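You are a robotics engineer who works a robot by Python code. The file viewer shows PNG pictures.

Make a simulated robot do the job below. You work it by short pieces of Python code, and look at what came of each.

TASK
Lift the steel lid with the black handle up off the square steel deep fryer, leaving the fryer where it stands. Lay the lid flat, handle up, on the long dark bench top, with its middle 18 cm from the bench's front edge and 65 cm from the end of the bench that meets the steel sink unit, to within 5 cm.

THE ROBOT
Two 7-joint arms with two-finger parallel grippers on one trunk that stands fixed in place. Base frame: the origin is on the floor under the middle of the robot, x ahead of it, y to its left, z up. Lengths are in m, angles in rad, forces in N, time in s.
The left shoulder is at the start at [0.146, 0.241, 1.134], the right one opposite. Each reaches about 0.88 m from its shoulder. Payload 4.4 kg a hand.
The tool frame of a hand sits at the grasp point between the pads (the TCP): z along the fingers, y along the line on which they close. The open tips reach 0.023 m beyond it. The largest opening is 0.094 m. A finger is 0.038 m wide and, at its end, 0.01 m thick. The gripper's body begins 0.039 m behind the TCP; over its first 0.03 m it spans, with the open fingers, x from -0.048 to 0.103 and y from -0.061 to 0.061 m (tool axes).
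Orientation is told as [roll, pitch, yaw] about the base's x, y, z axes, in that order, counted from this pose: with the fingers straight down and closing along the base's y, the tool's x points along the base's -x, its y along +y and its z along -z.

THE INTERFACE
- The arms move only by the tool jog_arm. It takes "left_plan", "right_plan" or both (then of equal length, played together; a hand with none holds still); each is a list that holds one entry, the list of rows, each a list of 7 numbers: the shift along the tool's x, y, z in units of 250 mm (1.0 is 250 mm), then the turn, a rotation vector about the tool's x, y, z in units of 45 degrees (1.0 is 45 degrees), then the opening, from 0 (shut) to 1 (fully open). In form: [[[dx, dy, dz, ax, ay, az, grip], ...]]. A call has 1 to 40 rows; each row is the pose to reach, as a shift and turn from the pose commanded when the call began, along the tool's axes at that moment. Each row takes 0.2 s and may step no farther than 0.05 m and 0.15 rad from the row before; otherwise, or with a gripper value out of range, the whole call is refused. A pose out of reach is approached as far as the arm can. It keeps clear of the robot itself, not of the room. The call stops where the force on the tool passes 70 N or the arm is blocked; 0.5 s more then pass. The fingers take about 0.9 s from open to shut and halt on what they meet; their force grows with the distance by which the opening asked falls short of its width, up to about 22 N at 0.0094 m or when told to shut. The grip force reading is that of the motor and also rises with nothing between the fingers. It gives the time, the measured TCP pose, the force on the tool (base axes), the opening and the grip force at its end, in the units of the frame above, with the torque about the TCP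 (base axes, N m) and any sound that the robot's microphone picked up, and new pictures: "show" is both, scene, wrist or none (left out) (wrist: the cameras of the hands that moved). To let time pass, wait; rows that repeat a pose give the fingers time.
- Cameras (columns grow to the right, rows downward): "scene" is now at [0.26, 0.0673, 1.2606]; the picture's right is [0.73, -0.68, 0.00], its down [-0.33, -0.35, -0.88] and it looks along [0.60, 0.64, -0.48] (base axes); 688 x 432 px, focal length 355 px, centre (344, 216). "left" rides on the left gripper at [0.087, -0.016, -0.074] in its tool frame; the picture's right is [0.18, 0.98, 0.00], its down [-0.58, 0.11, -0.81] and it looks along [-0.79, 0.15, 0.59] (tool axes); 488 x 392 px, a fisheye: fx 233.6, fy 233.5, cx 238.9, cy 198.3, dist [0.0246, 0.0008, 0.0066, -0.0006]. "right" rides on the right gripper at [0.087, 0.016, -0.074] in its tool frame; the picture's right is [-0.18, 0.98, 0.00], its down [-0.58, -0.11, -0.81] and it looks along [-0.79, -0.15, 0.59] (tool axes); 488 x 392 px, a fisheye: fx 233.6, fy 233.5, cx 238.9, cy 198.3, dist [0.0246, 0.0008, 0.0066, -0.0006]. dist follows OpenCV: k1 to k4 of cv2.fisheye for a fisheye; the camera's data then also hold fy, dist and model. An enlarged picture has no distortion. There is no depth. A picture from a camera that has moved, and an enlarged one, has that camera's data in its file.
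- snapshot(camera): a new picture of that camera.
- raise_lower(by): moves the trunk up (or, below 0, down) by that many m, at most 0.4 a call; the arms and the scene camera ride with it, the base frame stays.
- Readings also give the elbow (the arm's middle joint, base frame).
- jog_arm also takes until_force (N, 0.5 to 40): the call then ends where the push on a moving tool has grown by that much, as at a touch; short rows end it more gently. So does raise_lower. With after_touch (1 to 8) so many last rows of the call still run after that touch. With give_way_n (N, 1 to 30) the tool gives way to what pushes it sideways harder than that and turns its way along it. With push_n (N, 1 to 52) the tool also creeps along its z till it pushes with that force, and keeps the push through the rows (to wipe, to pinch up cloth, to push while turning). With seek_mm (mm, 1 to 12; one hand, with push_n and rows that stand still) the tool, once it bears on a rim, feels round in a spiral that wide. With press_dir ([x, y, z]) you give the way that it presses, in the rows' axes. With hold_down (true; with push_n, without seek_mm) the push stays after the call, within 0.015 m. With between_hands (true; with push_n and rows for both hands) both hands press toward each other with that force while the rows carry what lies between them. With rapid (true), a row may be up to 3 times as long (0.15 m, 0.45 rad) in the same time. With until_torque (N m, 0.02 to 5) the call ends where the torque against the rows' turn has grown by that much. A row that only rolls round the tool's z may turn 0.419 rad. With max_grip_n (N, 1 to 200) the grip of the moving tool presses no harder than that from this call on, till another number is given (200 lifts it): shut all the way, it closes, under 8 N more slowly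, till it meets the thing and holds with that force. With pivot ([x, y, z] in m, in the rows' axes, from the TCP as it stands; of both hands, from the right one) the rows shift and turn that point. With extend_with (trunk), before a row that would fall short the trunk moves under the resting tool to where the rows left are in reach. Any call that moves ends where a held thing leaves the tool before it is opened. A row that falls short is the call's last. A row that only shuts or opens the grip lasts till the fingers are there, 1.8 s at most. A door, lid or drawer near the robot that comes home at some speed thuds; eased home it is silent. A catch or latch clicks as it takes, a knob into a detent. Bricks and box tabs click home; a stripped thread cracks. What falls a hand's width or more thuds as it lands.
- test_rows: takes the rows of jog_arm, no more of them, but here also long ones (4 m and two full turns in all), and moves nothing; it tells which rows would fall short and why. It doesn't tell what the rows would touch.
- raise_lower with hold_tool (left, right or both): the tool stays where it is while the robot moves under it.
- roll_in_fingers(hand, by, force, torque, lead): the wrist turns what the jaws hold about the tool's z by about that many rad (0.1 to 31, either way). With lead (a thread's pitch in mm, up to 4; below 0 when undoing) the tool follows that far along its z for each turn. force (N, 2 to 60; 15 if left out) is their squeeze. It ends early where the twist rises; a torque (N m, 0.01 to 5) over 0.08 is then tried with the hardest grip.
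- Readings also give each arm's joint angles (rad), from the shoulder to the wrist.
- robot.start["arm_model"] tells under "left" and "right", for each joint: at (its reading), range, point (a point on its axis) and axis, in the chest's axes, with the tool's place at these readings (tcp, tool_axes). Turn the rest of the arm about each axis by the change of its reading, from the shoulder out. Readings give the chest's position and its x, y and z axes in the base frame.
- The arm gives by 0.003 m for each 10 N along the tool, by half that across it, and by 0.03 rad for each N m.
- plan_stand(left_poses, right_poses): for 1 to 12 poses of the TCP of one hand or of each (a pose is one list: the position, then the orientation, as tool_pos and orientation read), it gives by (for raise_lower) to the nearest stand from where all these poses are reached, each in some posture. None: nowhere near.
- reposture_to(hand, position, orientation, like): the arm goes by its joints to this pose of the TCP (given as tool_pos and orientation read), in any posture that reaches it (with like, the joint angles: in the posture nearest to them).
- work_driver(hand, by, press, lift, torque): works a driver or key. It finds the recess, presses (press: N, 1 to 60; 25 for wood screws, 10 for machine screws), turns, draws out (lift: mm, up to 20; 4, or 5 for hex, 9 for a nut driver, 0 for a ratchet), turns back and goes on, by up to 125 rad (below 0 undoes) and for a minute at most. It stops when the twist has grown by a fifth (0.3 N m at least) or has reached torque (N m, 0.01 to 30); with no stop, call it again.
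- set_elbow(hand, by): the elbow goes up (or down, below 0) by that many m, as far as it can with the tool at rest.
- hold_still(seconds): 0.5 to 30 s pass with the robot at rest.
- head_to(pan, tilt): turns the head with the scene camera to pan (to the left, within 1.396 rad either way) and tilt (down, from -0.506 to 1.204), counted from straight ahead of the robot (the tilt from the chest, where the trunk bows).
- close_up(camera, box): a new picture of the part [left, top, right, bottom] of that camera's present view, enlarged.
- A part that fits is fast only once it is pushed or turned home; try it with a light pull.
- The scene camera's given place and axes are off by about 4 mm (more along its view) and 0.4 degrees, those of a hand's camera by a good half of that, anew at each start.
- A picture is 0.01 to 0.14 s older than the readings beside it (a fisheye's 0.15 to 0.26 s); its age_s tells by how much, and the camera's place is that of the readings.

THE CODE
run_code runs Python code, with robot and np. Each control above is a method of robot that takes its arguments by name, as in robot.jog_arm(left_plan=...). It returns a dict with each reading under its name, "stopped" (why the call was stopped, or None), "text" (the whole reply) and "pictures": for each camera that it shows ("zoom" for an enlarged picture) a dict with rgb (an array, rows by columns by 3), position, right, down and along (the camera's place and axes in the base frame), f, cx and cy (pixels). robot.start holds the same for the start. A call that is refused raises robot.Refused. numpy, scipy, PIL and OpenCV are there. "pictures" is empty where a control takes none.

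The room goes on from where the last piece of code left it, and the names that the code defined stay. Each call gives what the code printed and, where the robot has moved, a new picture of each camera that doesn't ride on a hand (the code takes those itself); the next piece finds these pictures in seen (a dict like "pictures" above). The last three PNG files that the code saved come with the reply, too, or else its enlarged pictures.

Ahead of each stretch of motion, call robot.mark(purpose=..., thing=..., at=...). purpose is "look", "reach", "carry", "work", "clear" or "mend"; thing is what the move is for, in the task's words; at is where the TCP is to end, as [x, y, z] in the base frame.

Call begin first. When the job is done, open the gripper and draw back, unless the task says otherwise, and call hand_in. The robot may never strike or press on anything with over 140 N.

Request:
begin()

```text
The code runs in /workdir/runs/start0.
t: 0.0
left_tool_pos: [0.3478, 0.504, 1.2426]
left_orientation: [0.001, 0.002, 0.001]
left_wrist_force: [-0.2, -0.3, 0.5]
left_wrist_torque: [0.01, 0.03, 0.0]
left_grip_width: 0.0942
left_finger_force: 0.0
left_joint angles: [-1.103, 1.428, 2.114, 2.054, 2.145, -2.011, 0.372]
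left_elbow: [0.053, 0.5903, 1.2428]
right_tool_pos: [0.4584, 0.0306, 1.2593]
right_orientation: [0.001, -0.001, -0.001]
right_wrist_force: [0.7, -0.5, -0.2]
right_wrist_torque: [0.0, 0.01, -0.04]
right_grip_width: 0.0936
right_finger_force: 0.0
right_joint angles: [2.238, 0.648, -0.778, 1.894, -1.063, 2.011, -1.204]
right_elbow: [0.5432, -0.2635, 1.2612]
trunk travel left (down, up): [-0.131, 0.257]
chest position: [0.14, 0.0014, 1.1239]
chest axes: [[0.9057, 0.0002, -0.424], [-0.0002, 1.0, 0.0], [0.424, 0.0001, 0.9057]]
head pan, tilt: [0.82, 0.504]
at 0 s; pictures: scene
```

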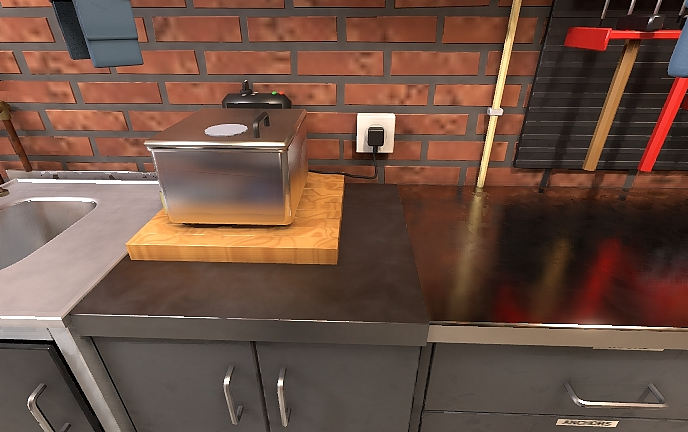

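```python
from PIL import Image
import cv2
s=robot.start
print(s.keys())
p=s['pictures']['scene']
print({k:v for k,v in p.items() if k!='rgb'})
print(s['arm_model'])
Image.fromarray(p['rgb']).resize((1376,864),Image.LANCZOS).save('s0.png')
z=robot.close_up(camera='scene',box=[120,60,360,280])
Z0=z['pictures']['zoom']
print({k:v for k,v in Z0.items() if k!='rgb'},Z0['rgb'].shape)
Image.fromarray(Z0['rgb']).save('z0.png')
l=robot.snapshot(camera='left'); r=robot.snapshot(camera='right')
L0=l['pictures']['left'];R0=r['pictures']['right']
print({k:v for k,v in L0.items() if k!='rgb'})
Image.fromarray(np.hstack([L0['rgb'],R0['rgb']])).save('w0.png')
```

```text
dict_keys(['stopped', 'text', 't', 'left_tool_pos', 'left_orientation', 'left_wrist_force', 'left_wrist_torque', 'left_grip_width', 'left_finger_force', 'left_joint angles', 'left_elbow', 'right_tool_pos', 'right_orientation', 'right_wrist_force', 'right_wrist_torque', 'right_grip_width', 'right_finger_force', 'right_joint angles', 'right_elbow', 'trunk travel left (down, up)', 'chest position', 'chest axes', 'head pan, tilt', 'pictures', 'arm_model'])
{'position': array([0.26  , 0.0673, 1.2606]), 'right': array([ 0.7314, -0.682 ,  0.    ]), 'down': array([-0.3293, -0.3532, -0.8757]), 'along': array([ 0.5972,  0.6404, -0.4829]), 'f': 355.0, 'cx': 344.0, 'cy': 216.0, 'age_s': 0.029}
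{'left': {'at': [-1.10287, 1.4275, 2.11307, 2.0546, 2.14414, -2.0101, 0.37176], 'range': [[-1.15192, 2.96706], [-0.40143, 2.56563], [-2.56563, 2.56563], [0.03491, 2.51327], [-2.86234, 2.86234], [-2.00713, 2.00713], [-3.00197, 3.00197]], 'point': [[0.02, 0.1708, 0.0], [0.0005, 0.2412, 0.0115], [-0.0425, 0.3446, 0.0207], [-0.1283, 0.5893, 0.0702], [-0.0678, 0.5804, 0.1676], [0.0693, 0.503, 0.3421], [0.0926, 0.503, 0.2923]], 'axis': [[0.0, -0.9553, -0.2955], [0.4511, 0.2637, -0.8526], [0.3828, -0.9202, -0.0821], [0.8024, 0.3752, -0.464], [-0.5833, 0.3291, -0.7426], [-0.3295, -0.9315, -0.154], [-0.4239, 0.0002, 0.9057]], 'slides': [False, False, False, False, False, False, False], 'tcp': [0.138, 0.503, 0.1954], 'tool_axes': [[-0.9057, 0.0005, -0.4239], [0.0005, 1.0, 0.0001], [0.4239, -0.0002, -0.9057]]}, 'right': {'at': [2.23769, 0.64804, -0.77807, 1.89386, -1.0636, 2.00992, -1.20463], 'range': [[-1.15192, 2.96706], [-0.40143, 2.56563], [-2.56563, 2.56563], [0.03491, 2.51327], [-2.86234, 2.86234], [-2.00713, 2.00713], [-3.00197, 3.00197]], 'point': [[0.02, -0.1708, 0.0], [0.0372, -0.2343, 0.0338], [0.1201, -0.2516, 0.1075], [0.3057, -0.2654, 0.2948], [0.2729, -0.1681, 0.3467], [0.1615, 0.0304, 0.405], [0.1848, 0.0304, 0.3552]], 'axis': [[0.0, -0.9553, 0.2955], [0.6186, -0.2322, -0.7506], [0.7386, -0.154, 0.6563], [-0.6251, -0.5211, 0.5811], [-0.474, 0.8449, 0.2479], [-0.8457, -0.3584, -0.3953], [0.4234, 0.0001, -0.9059]], 'slides': [False, False, False, False, False, False, False], 'tcp': [0.2301, 0.0305, 0.2582], 'tool_axes': [[-0.9059, -0.0004, -0.4234], [-0.0004, 1.0, -0.0001], [0.4234, 0.0001, -0.9059]]}}
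{'position': array([0.26  , 0.0673, 1.2606]), 'right': array([ 0.7314, -0.682 ,  0.    ]), 'down': array([-0.3293, -0.3532, -0.8757]), 'along': array([ 0.5972,  0.6404, -0.4829]), 'f': 697.1, 'cx': 548.2, 'cy': 306.3, 'age_s': 0.029} (432, 688, 3)
{'position': array([0.2604, 0.4867, 1.315 ]), 'right': array([-0.1835,  0.983 , -0.0011]), 'down': array([0.5805, 0.1094, 0.807 ]), 'along': array([ 0.7934,  0.1474, -0.5907]), 'f': 233.6, 'cx': 238.9, 'cy': 198.3, 'fy': 233.5, 'dist': array([ 0.0246,  0.0008,  0.0066, -0.0006]), 'model': 'fisheye', 'age_s': 0.236}
at 0 s; pictures: s0.png, z0.png, w0.png
```

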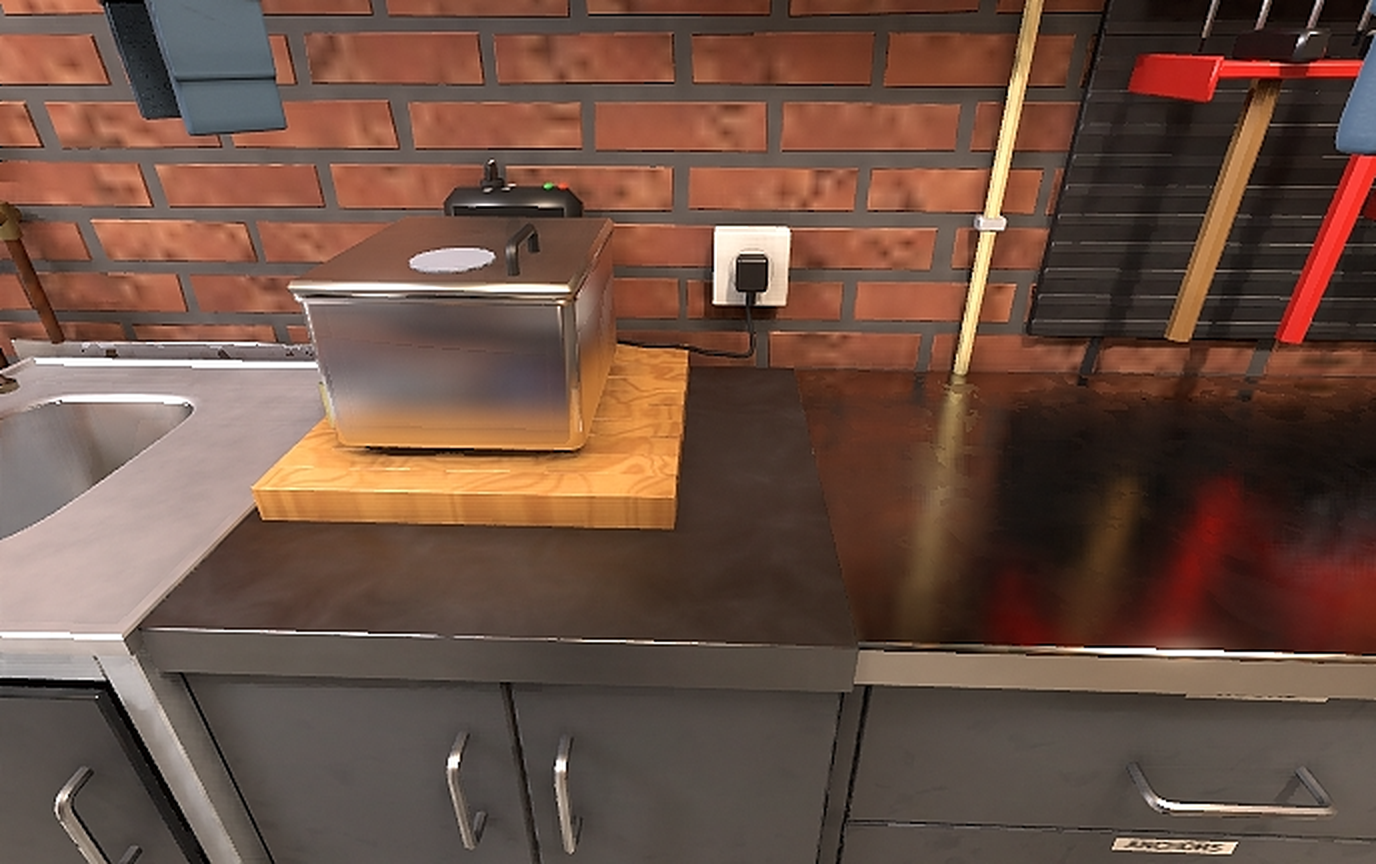

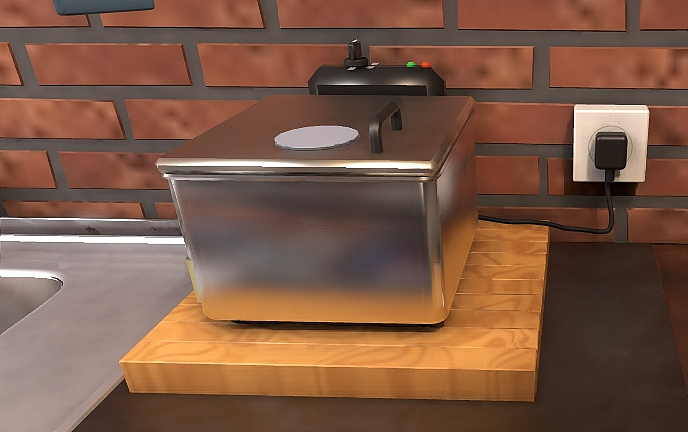

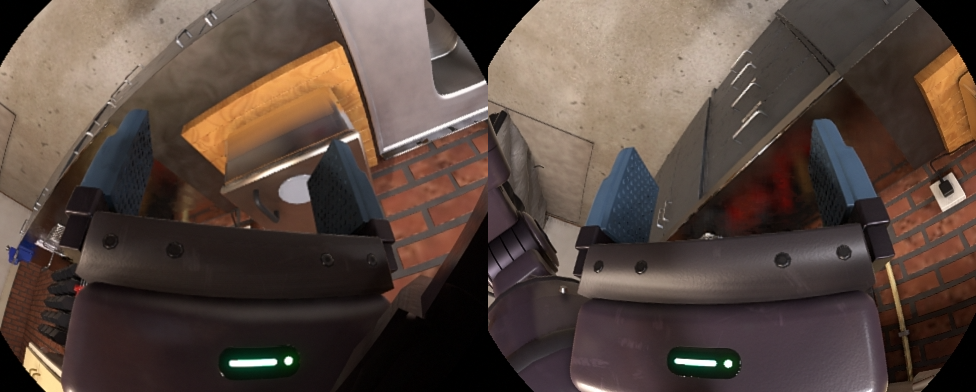

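```python
def zoom(cam,box,name=None):
    z=robot.close_up(camera=cam,box=box)['pictures']['zoom']
    if name: Image.fromarray(z['rgb']).save(name)
    return z
def big(p,name,k=2):
    im=Image.fromarray(p['rgb']); im.resize((im.width*k,im.height*k),Image.LANCZOS).save(name)
ZL=zoom('left',[170,30,400,240]); big(ZL,'zl.png')
print({k:v for k,v in ZL.items() if k!='rgb'},ZL['rgb'].shape)
ZR=zoom('right',[300,0,488,220]); big(ZR,'zr.png')
print({k:v for k,v in ZR.items() if k!='rgb'},ZR['rgb'].shape)
Z1=zoom('scene',[135,70,320,186]); big(Z1,'z1.png')
print({k:v for k,v in Z1.items() if k!='rgb'},Z1['rgb'].shape)
```

```text
{'position': array([0.2604, 0.4867, 1.315 ]), 'right': array([-0.1835,  0.983 , -0.0011]), 'down': array([0.5805, 0.1094, 0.807 ]), 'along': array([ 0.7934,  0.1474, -0.5907]), 'f': 355.3, 'cx': 129.5, 'cy': 393.2, 'age_s': 0.236} (488, 488, 3)
{'position': array([0.3704, 0.0471, 1.3347]), 'right': array([ 0.1825,  0.9832, -0.0014]), 'down': array([ 0.5834, -0.1072,  0.8051]), 'along': array([ 0.7914, -0.1477, -0.5931]), 'f': 213.0, 'cx': 31.0, 'cy': 456.6, 'age_s': 0.235} (488, 488, 3)
{'position': array([0.26  , 0.0673, 1.2606]), 'right': array([ 0.7314, -0.682 ,  0.    ]), 'down': array([-0.3293, -0.3532, -0.8757]), 'along': array([ 0.5972,  0.6404, -0.4829]), 'f': 1320.3, 'cx': 777.3, 'cy': 543.3, 'age_s': 0.029} (432, 688, 3)
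at 0 s; pictures: zl.png, zr.png, z1.png
```

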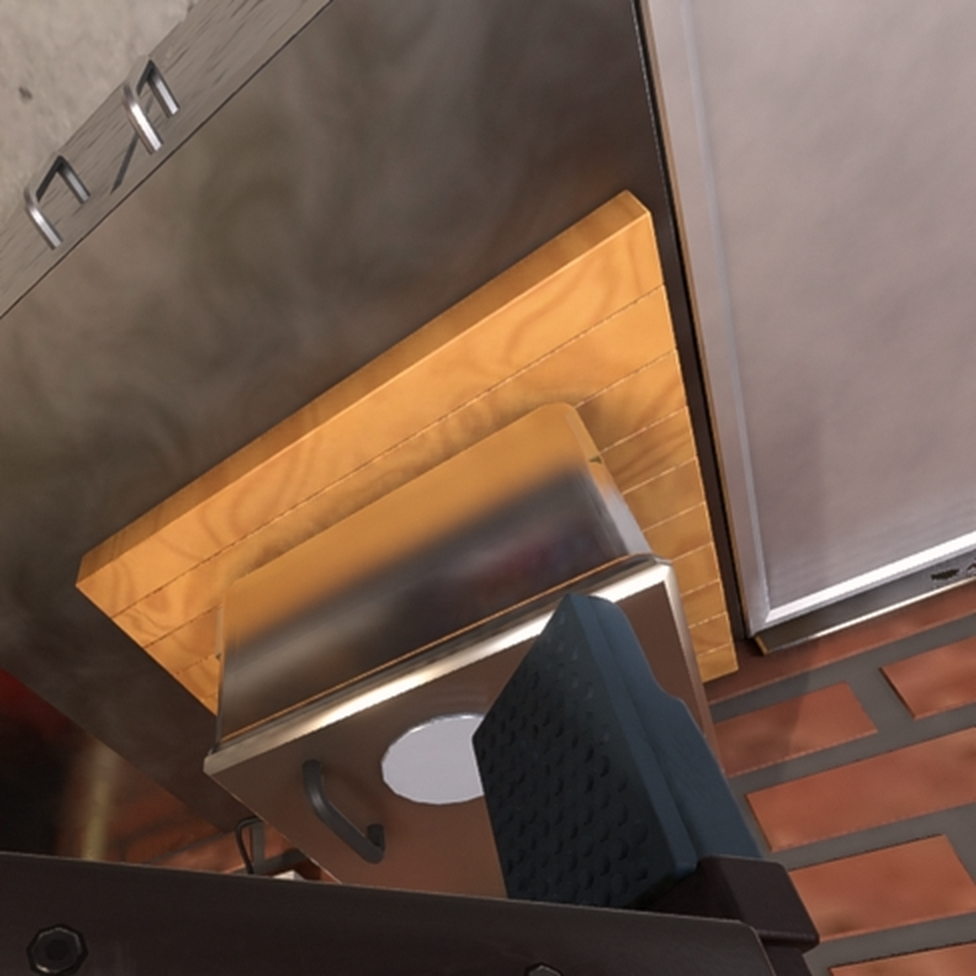

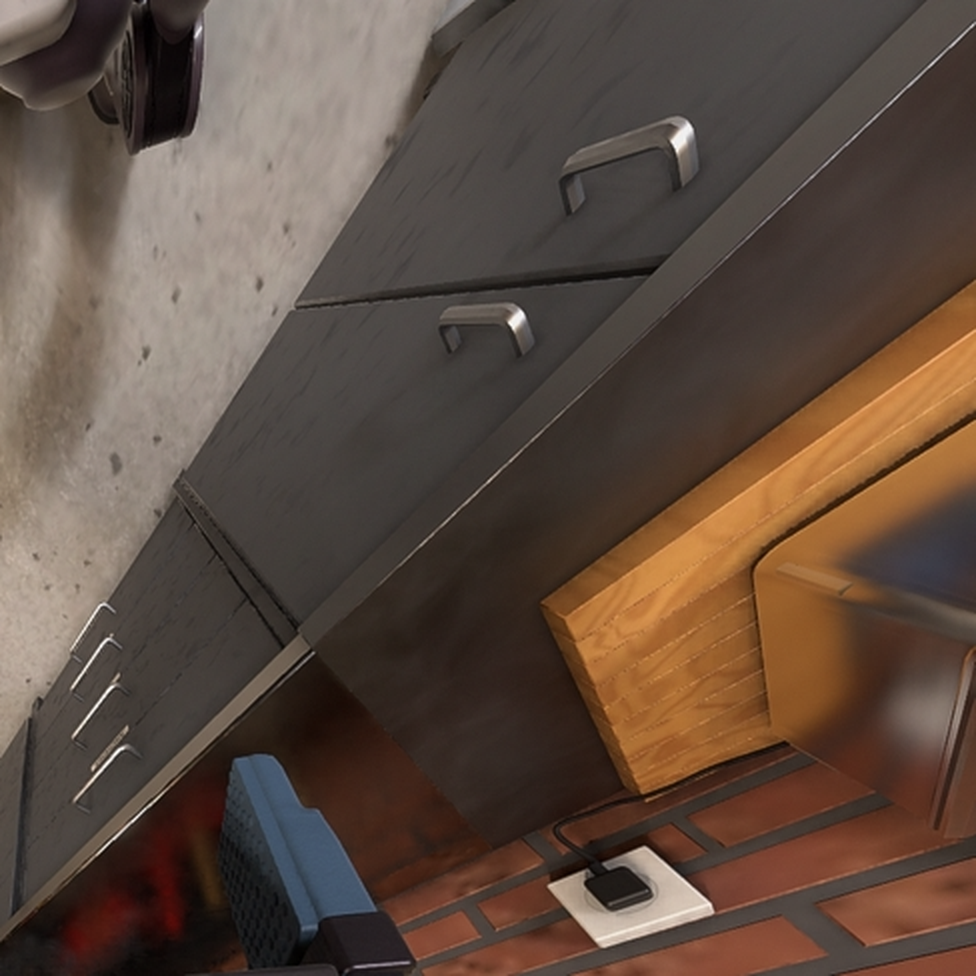

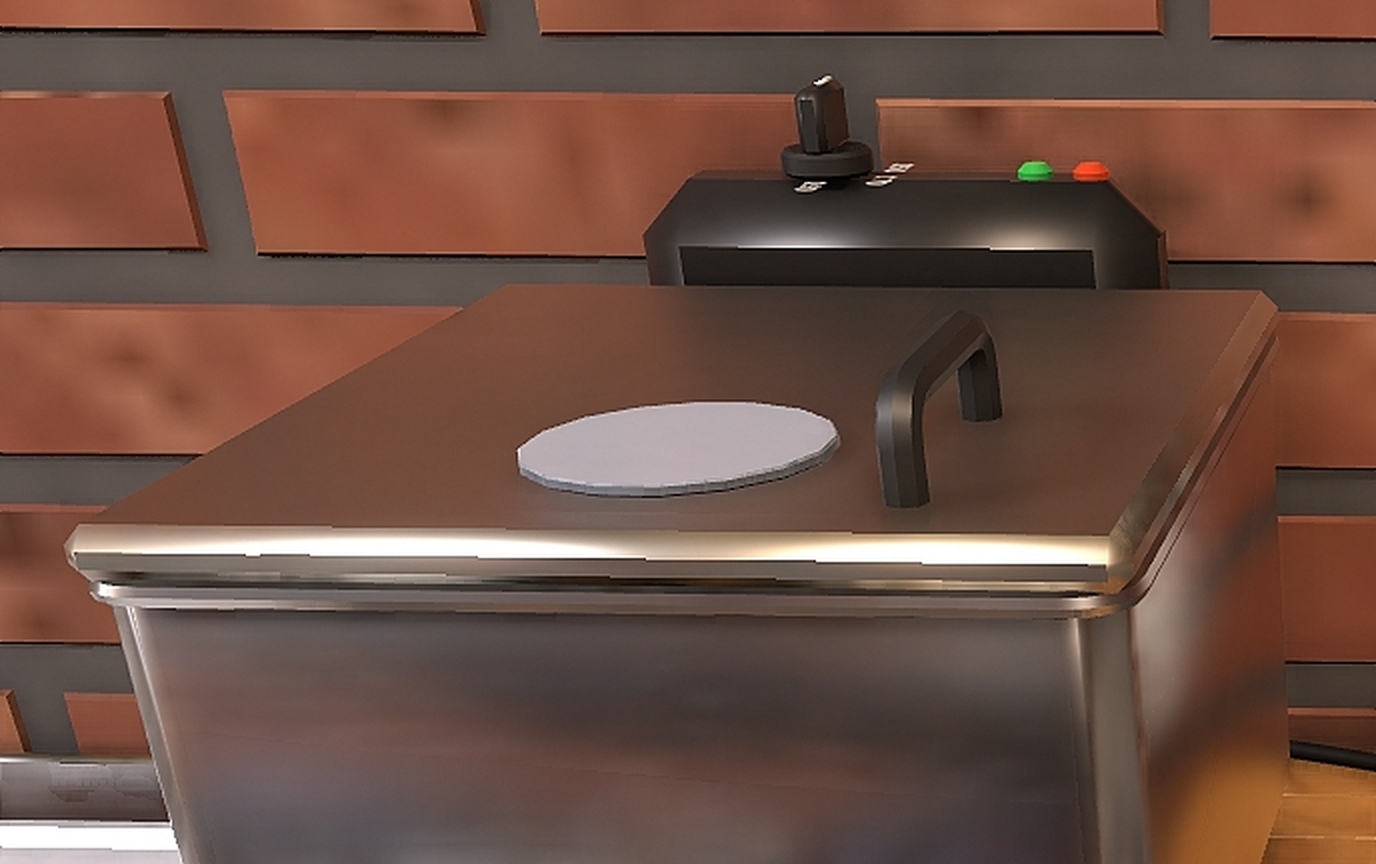

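```python
np.set_printoptions(precision=4,suppress=True)
S0=p
def ray(p,u,v,k=2):
    u=(u+0.5)/k-0.5; v=(v+0.5)/k-0.5
    if p.get('model')=='fisheye':
        K=np.array([[p['f'],0,p['cx']],[0,p['fy'],p['cy']],[0,0,1]])
        x,y=cv2.fisheye.undistortPoints(np.array([[[u,v]]],float),K,np.array(p['dist']))[0,0]
    else:
        x=(u-p['cx'])/p['f']; y=(v-p['cy'])/p['f']
    d=np.array(p['along'])+x*np.array(p['right'])+y*np.array(p['down'])
    return np.array(p['position']),d/np.linalg.norm(d)
def tri(*rs):
    A=np.zeros((3,3));b=np.zeros(3)
    for o,d in rs:
        M=np.eye(3)-np.outer(d,d);A+=M;b+=M@o
    x=np.linalg.solve(A,b)
    return x,[round(float(np.linalg.norm(np.cross(x-o,d))),4) for o,d in rs]
def onz(r,z):
    o,d=r; return o+d*(z-o[2])/d[2]
def proj(p,X,k=2):
    X=np.array(X)-p['position']
    x=X@p['right']/(X@p['along']);y=X@p['down']/(X@p['along'])
    if p.get('model')=='fisheye':
        K=np.array([[p['f'],0,p['cx']],[0,p['fy'],p['cy']],[0,0,1]])
        u,v=cv2.fisheye.distortPoints(np.array([[[x,y]]],float),K,np.array(p['dist']))[0,0]
    else: u,v=p['cx']+p['f']*x,p['cy']+p['f']*y
    return np.array([(u+.5)*k-.5,(v+.5)*k-.5])
print('board FL top',tri(ray(S0,252,487),ray(ZL,651,212)))
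print('board FL bot',tri(ray(S0,261,520),ray(ZL,628,190)))
print('board FR top',tri(ray(S0,677,497),ray(ZL,76,585),ray(ZR,563,618)))
print('board FR bot',tri(ray(S0,674,529),ray(ZL,81,556),ray(ZR,540,603)))
print('seam front',tri(ray(S0,858,647),ray(ZR,312,648)))
print('lid FL',tri(ray(Z1,78,524),ray(ZL,665,580)))
print('lid FR',tri(ray(Z1,1108,535),ray(ZL,213,775)))
print('h front foot',tri(ray(Z1,906,500),ray(ZL,312,767)))
print('h back foot',tri(ray(Z1,982,415),ray(ZL,376,830)))
```

```text
board FL top (array([0.3293, 0.6675, 0.9406]), [0.0018, 0.0018])
board FL bot (array([0.3286, 0.6679, 0.9083]), [0.0007, 0.0007])
board FR top (array([0.5776, 0.4226, 0.9352]), [0.0027, 0.0032, 0.0012])
board FR bot (array([0.5754, 0.4221, 0.9062]), [0.0016, 0.0023, 0.0019])
seam front (array([0.5805, 0.2429, 0.904 ]), [0.0012, 0.0012])
lid FL (array([0.3989, 0.6646, 1.0985]), [0.002, 0.002])
lid FR (array([0.5517, 0.516 , 1.0967]), [0.0023, 0.0023])
h front foot (array([0.5335, 0.5638, 1.0979]), [0.0018, 0.0018])
h back foot (array([0.5839, 0.6138, 1.0975]), [0.0017, 0.0017])
at 0 s; pictures: none, as the robot has not moved
```

```python
ZB=0.905
for n,(u,v) in dict(fl=(140,628),f1=(400,636),f2=(650,642),seam=(858,647),f3=(1100,651),f4=(1370,655),l1=(255,507),seamb=(795,369),back2=(1300,378),back1=(700,367)).items():
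    print(n,onz(ray(S0,u,v),ZB))
for n,(u,v) in dict(FL=(78,524),FR=(1108,535),BR=(1260,291),BL=(507,284),hf=(906,500),hb=(982,415),disc=(678,445)).items():
    print(n,onz(ray(Z1,u,v),1.098))
Z2=zoom('scene',[30,235,200,345]); big(Z2,'z2.png')
Z3=zoom('scene',[300,160,600,350]); big(Z3,'z3.png')
ZL2=zoom('left',[200,0,400,110]); big(ZL2,'zl2.png')
```

```text
fl [0.2313 0.5928 0.905 ]
f1 [0.3596 0.4628 0.905 ]
f2 [0.4808 0.3422 0.905 ]
seam [0.5799 0.2437 0.905 ]
f3 [0.6947 0.1318 0.905 ]
f4 [0.8216 0.0086 0.905 ]
l1 [0.3318 0.6982 0.905 ]
seamb [0.9072 0.568  0.905 ]
back2 [1.3314 0.1358 0.905 ]
back1 [0.8255 0.6527 0.905 ]
FL [0.4018 0.6697 1.098 ]
FR [0.5541 0.5173 1.098 ]
BR [0.7167 0.6787 1.098 ]
BL [0.5656 0.832  1.098 ]
hf [0.5368 0.5675 1.098 ]
hb [0.5866 0.6166 1.098 ]
disc [0.5216 0.6412 1.098 ]
at 0 s; pictures: z2.png, z3.png, zl2.png
```

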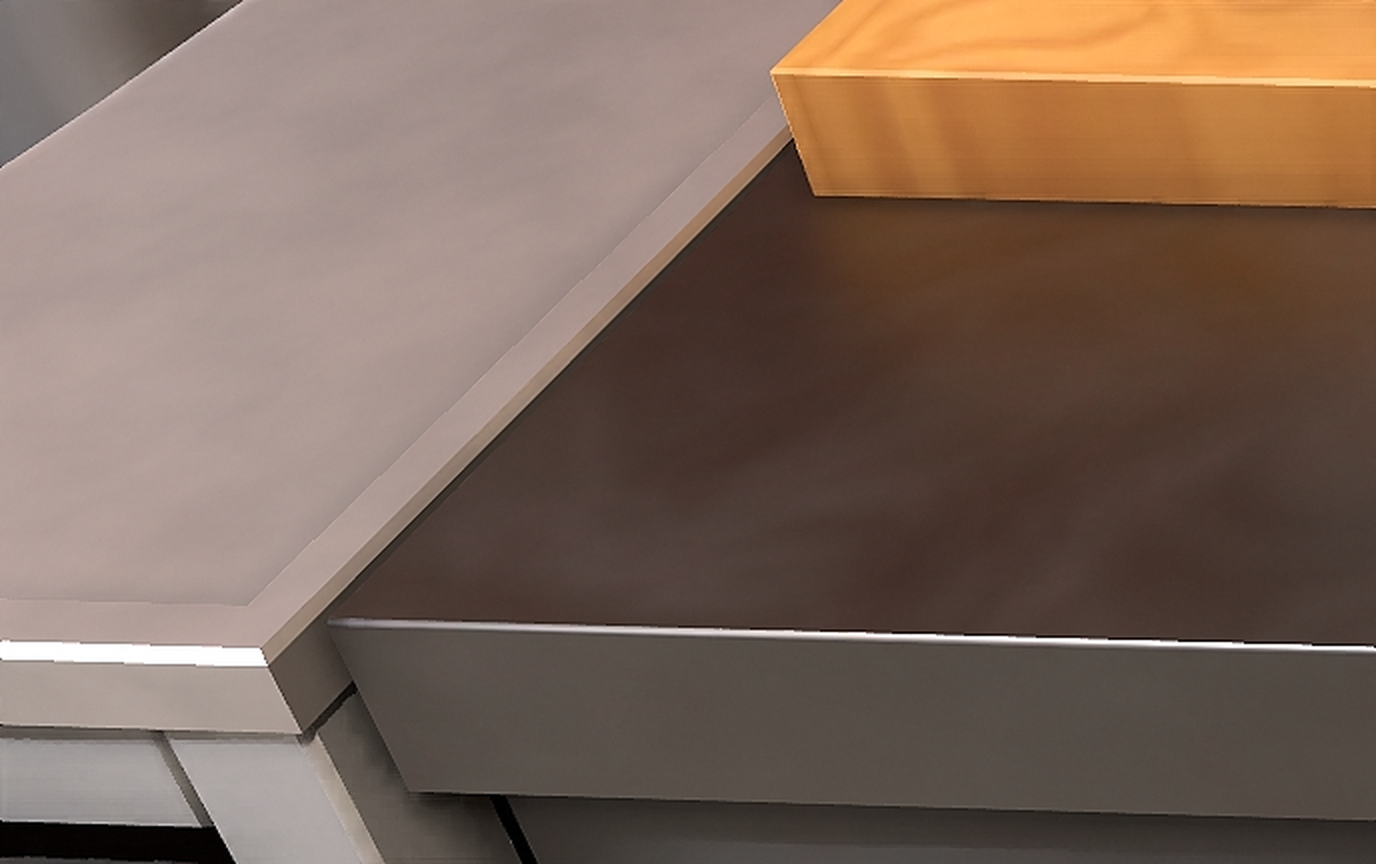

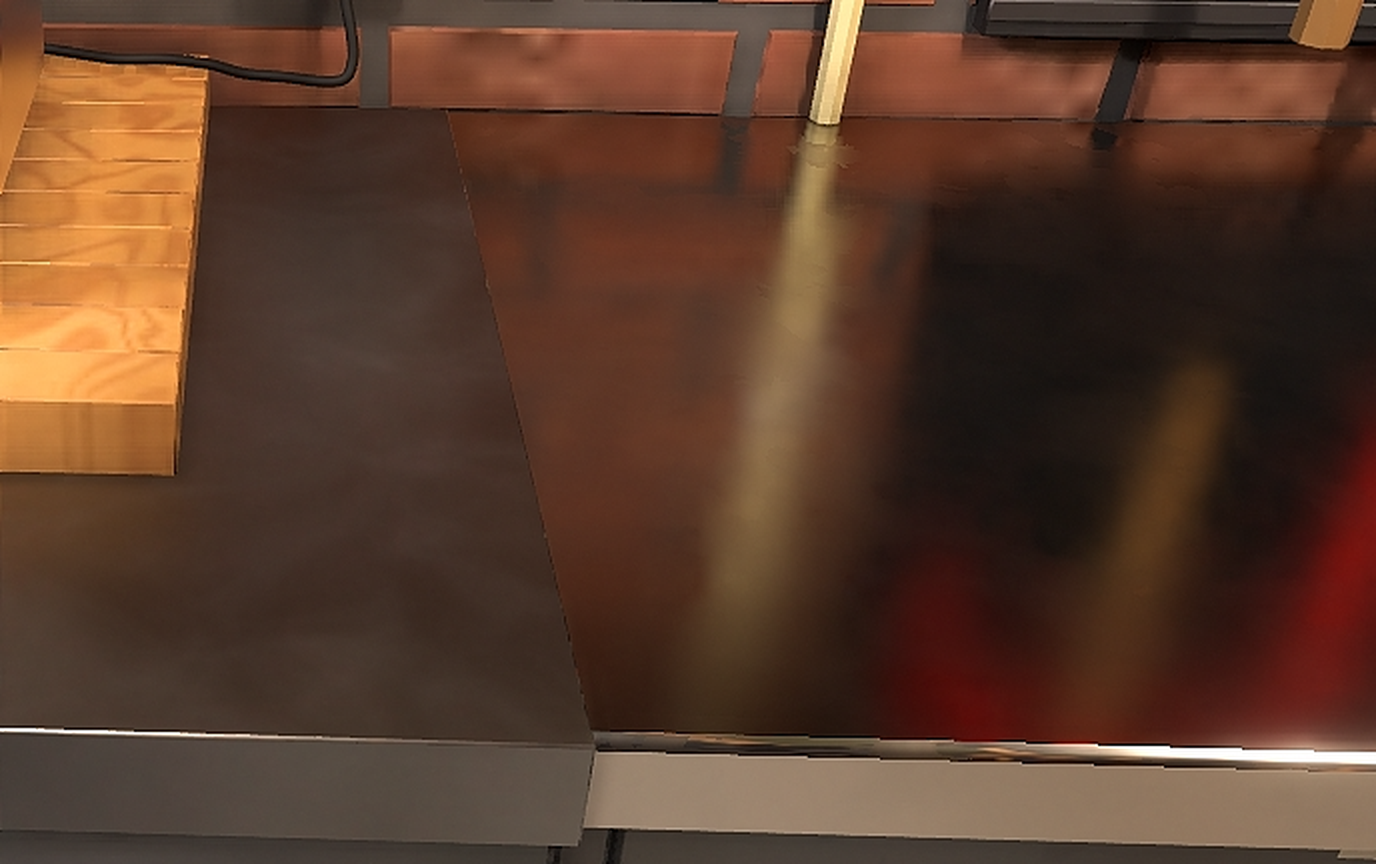

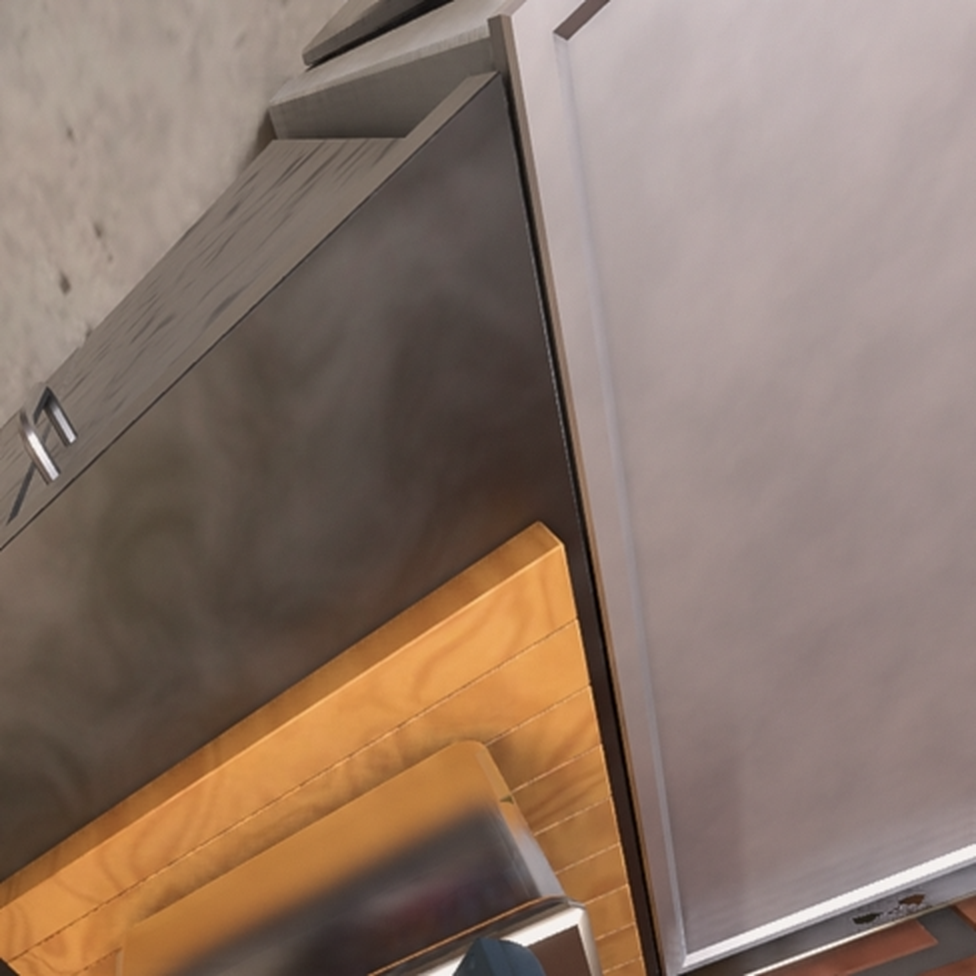

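```python
print('corner',tri(ray(Z2,329,620),ray(ZL2,499,72)), onz(ray(Z2,329,620),ZB))
Z4=zoom('scene',[205,85,320,157]); big(Z4,'z4.png')
ZL3=zoom('left',[225,165,305,235]); big(ZL3,'zl3.png')
ZR3=zoom('right',[400,40,488,200]); big(ZR3,'zr3.png')
```

```text
corner (array([0.2301, 0.5889, 0.9078]), [0.0008, 0.0008]) [0.2307 0.593  0.905 ]
at 0 s; pictures: z4.png, zl3.png, zr3.png
```

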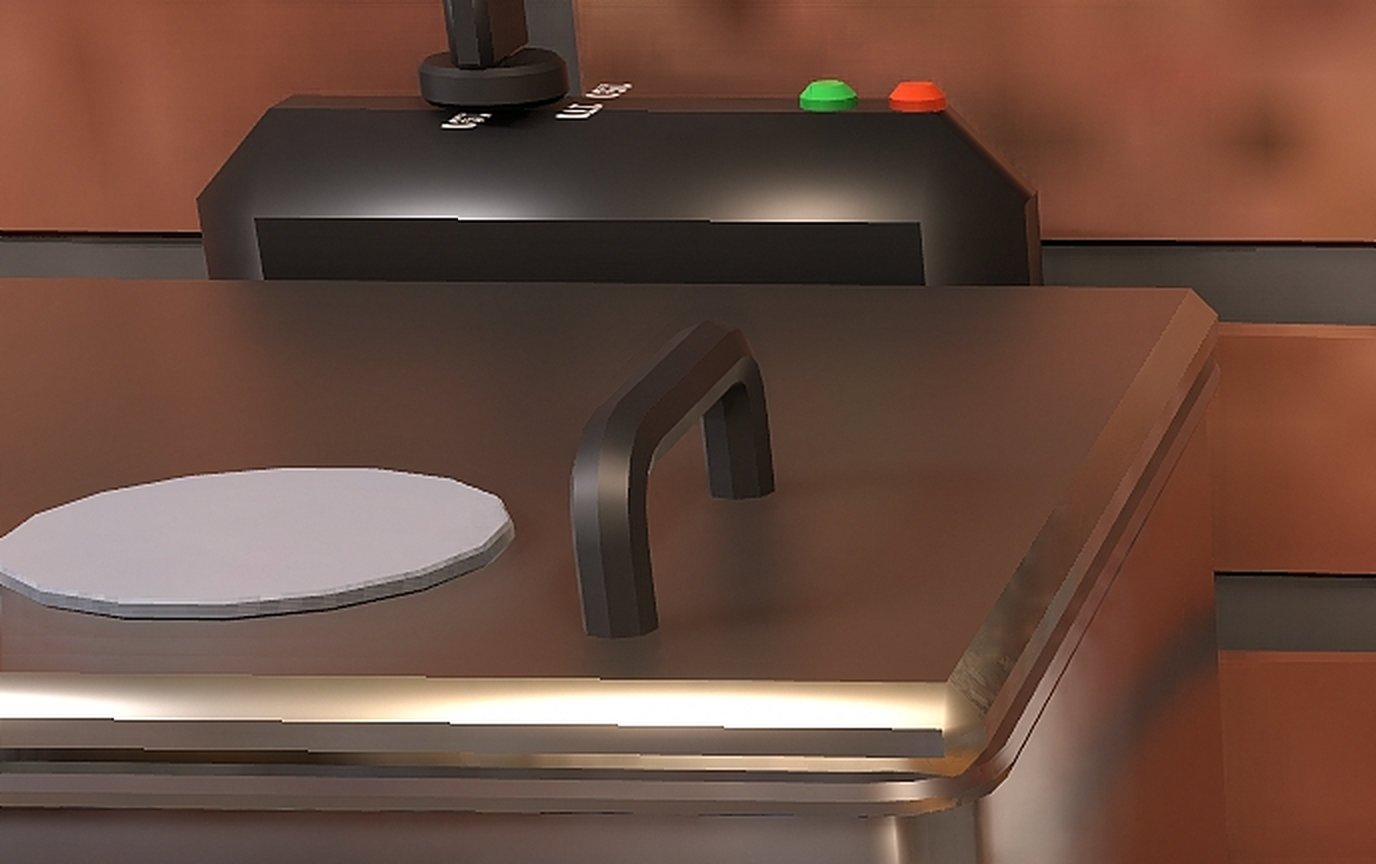

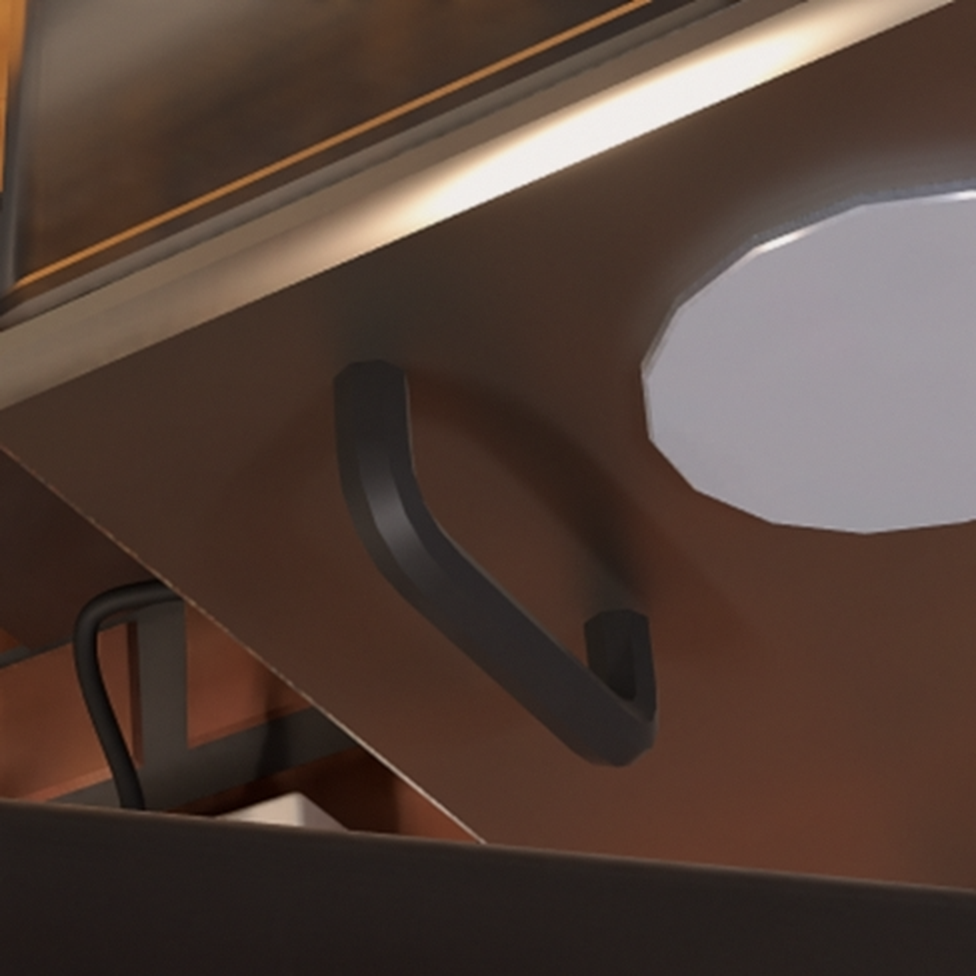

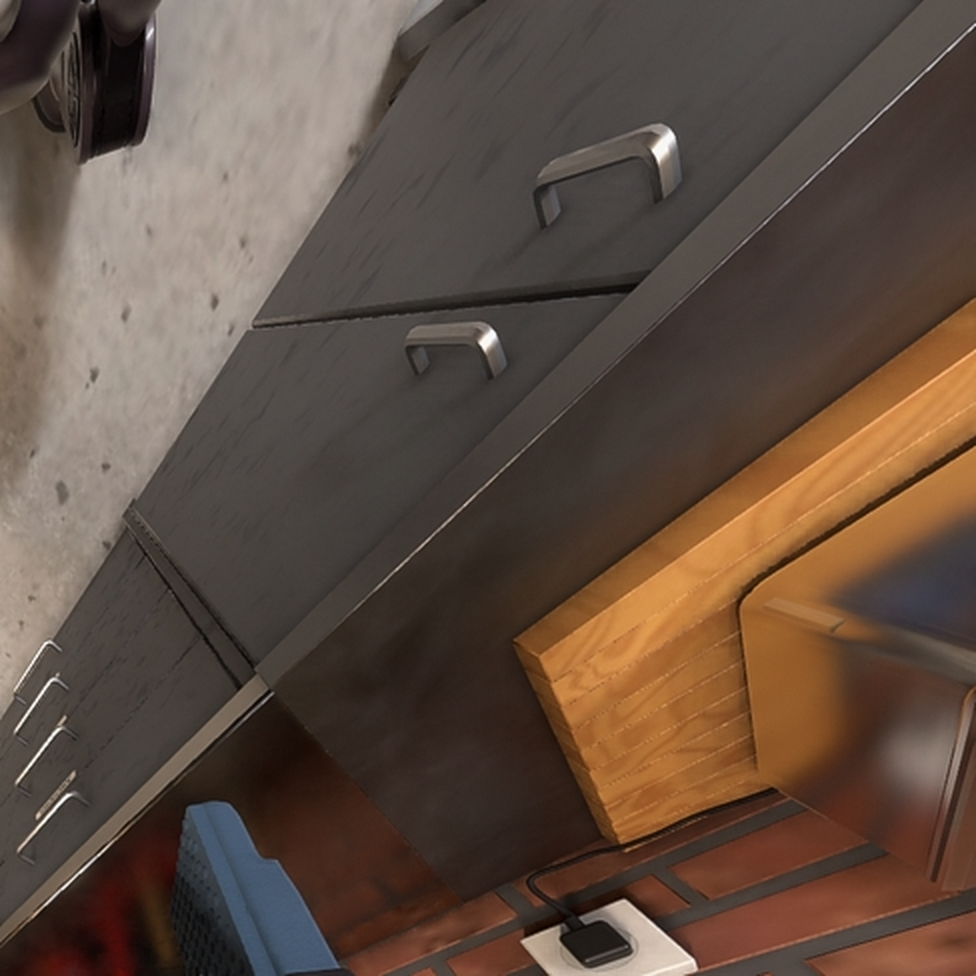

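```python
from scipy.spatial.transform import Rotation as Rot
e=np.array([1,-1,0])/2**.5; n=np.array([1,1,0])/2**.5; up=np.array([0,0,1.])
hf=tri(ray(Z4,621,627),ray(ZL3,371,381)); hb=tri(ray(Z4,742,491),ray(ZL3,616,626))
print(hf,hb)
hf=hf[0];hb=hb[0]
def onplane(r,p0,nn):
    o,d=r; return o+d*((p0-o)@nn)/(d@nn)
for uv in [(450,597),(510,650),(580,712)]:
    print(onplane(ray(ZL3,*uv),hf,e))
print('dia',72/2/Z4['f']*((hf-Z4['position'])@Z4['along']))
# lid edge thickness: front face
FR=np.array([0.5517,0.516,1.0967])
for uv in [(700,679),(700,727),(700,752),(700,773),(700,790),(700,812)]:
    print(uv,onplane(ray(Z4,*uv),FR-0.005*n,n),onplane(ray(Z4,*uv),FR,n))
C0=np.array([0.2305,0.591,ZB])
T=C0+0.65*e+0.18*n; print('target',T)
R00=np.diag([-1.,1,-1])
def Rof(o): return Rot.from_euler('xyz',o).as_matrix()@R00
def oof(R): return Rot.from_matrix(R@R00.T).as_euler('xyz')
LC=np.array([0.557,0.671,1.098])
G=hb-0.013*n; G[2]=1.124
off=G-LC; print('off',off@e,off@n)
for yaw in [0.785,0.5,0.3,0.0]:
    Rz=Rot.from_euler('z',yaw-0.785).as_matrix()
    P=T+Rz@off; P[2]=ZB+0.04
    print(yaw,P,robot.plan_stand(left_poses=[list(G)+[0,0,0.785],list(G+[0,0,.06])+[0,0,0.785],list(P)+[0,0,yaw]])['text'])
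```

```text
(array([0.5333, 0.5636, 1.0973]), [0.0023, 0.0023]) (array([0.583 , 0.6128, 1.0971]), [0.0021, 0.0021])
[0.5467 0.5771 1.1175]
[0.5581 0.5885 1.1172]
[0.5723 0.6027 1.1168]
dia 0.00949024478366149
(700, 679) [0.5279 0.5327 1.1003] [0.5305 0.5372 1.0987]
(700, 727) [0.5274 0.5332 1.094 ] [0.53   0.5377 1.0924]
(700, 752) [0.5272 0.5335 1.0908] [0.5297 0.538  1.0891]
(700, 773) [0.5269 0.5337 1.088 ] [0.5295 0.5382 1.0863]
(700, 790) [0.5268 0.5339 1.0857] [0.5293 0.5384 1.084 ]
(700, 812) [0.5265 0.5341 1.0828] [0.5291 0.5386 1.0811]
target [0.8174 0.2587 0.905 ]
off 0.059529936939344906 -0.035788988540915015
0.785 [0.8342 0.1913 0.945 ] by: -0.1
0.5 [0.8146 0.1893 0.945 ] by: -0.1
0.3 [0.8008 0.1912 0.945 ] by: -0.1
0.0 [0.7816 0.1991 0.945 ] by: -0.1
at 0 s; pictures: scene
```

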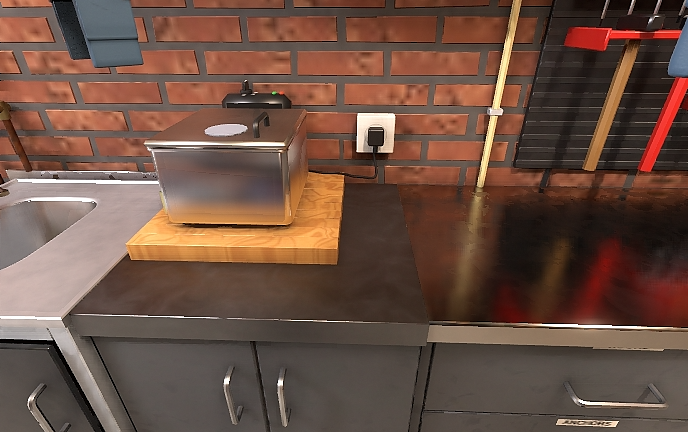

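```python
cur={'p':np.array(s['left_tool_pos']),'R':Rof(s['left_orientation'])}
for uv in [(473,740),(568,595),(508,900),(675,880),(620,735)]:
    X=onplane(ray(ZL,*uv),cur['p']+cur['R'][:,1]*0.047,cur['R'][:,1])
    print(uv,cur['R'].T@(X-cur['p']))
def rows(poses):
    out=[]
    for P,R,g in poses:
        d=cur['R'].T@(np.array(P)-cur['p'])/0.25
        a=Rot.from_matrix(cur['R'].T@R).as_rotvec()/(np.pi/4)
        out.append([float(x) for x in list(d)+list(a)+[g]])
    return [out]
RG=Rof([0,0,np.pi/4])
for yaw in [np.pi/4,0.3,0.0,-0.3,-np.pi/4]:
    Rz=Rot.from_euler('z',yaw-np.pi/4).as_matrix()
    P=T+Rz@off; P[2]=ZB+0.035
    RP=Rof([0,0,yaw])
    t=robot.test_rows(left_plan=rows([(G+0.05*up,RG,.4),(G,RG,.4),(G+.05*up,RG,0),(np.r_[P[:2],1.15],RP,0),(np.r_[P[:2],1.05],RP,0),(P,RP,0)]))
    print(yaw,t['text'])
```

```text
(473, 740) [-0.0161  0.047   0.0228]
(568, 595) [0.0215 0.047  0.0232]
(508, 900) [-0.0165  0.047  -0.0139]
(675, 880) [ 0.0209  0.047  -0.0299]
(620, 735) [ 0.0211  0.047  -0.0068]
0.7853981633974483 left hand would fall short: row 4, 5, 6 (row 4: joint 2 at its end (1 is at the shoulder); short by 0.159 m and 0.0 rad; another posture of the arm reaches the last pose; with extend_with the robot looks for a place from which the rows are in reach)
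0.3 left hand would fall short: row 4, 5, 6 (row 4: joint 2 at its end (1 is at the shoulder); short by 0.127 m and 0.14 rad; another posture of the arm reaches the last pose; with extend_with the robot looks for a place from which the rows are in reach)
0.0 left hand would fall short: row 4, 5, 6 (row 4: joint 2 at its end (1 is at the shoulder); short by 0.103 m and 0.175 rad; another posture of the arm reaches the last pose; with extend_with the robot looks for a place from which the rows are in reach)
-0.3 left hand would fall short: row 4, 5, 6 (row 4: joint 2 at its end (1 is at the shoulder); short by 0.08 m and 0.192 rad; another posture of the arm reaches the last pose; with extend_with the robot looks for a place from which the rows are in reach)
-0.7853981633974483 left hand would fall short: row 4, 5, 6 (row 4: joint 2 at its end (1 is at the shoulder); short by 0.046 m and 0.175 rad; another posture of the arm reaches the last pose; with extend_with the robot looks for a place from which the rows are in reach)
at 0 s; pictures: scene
```

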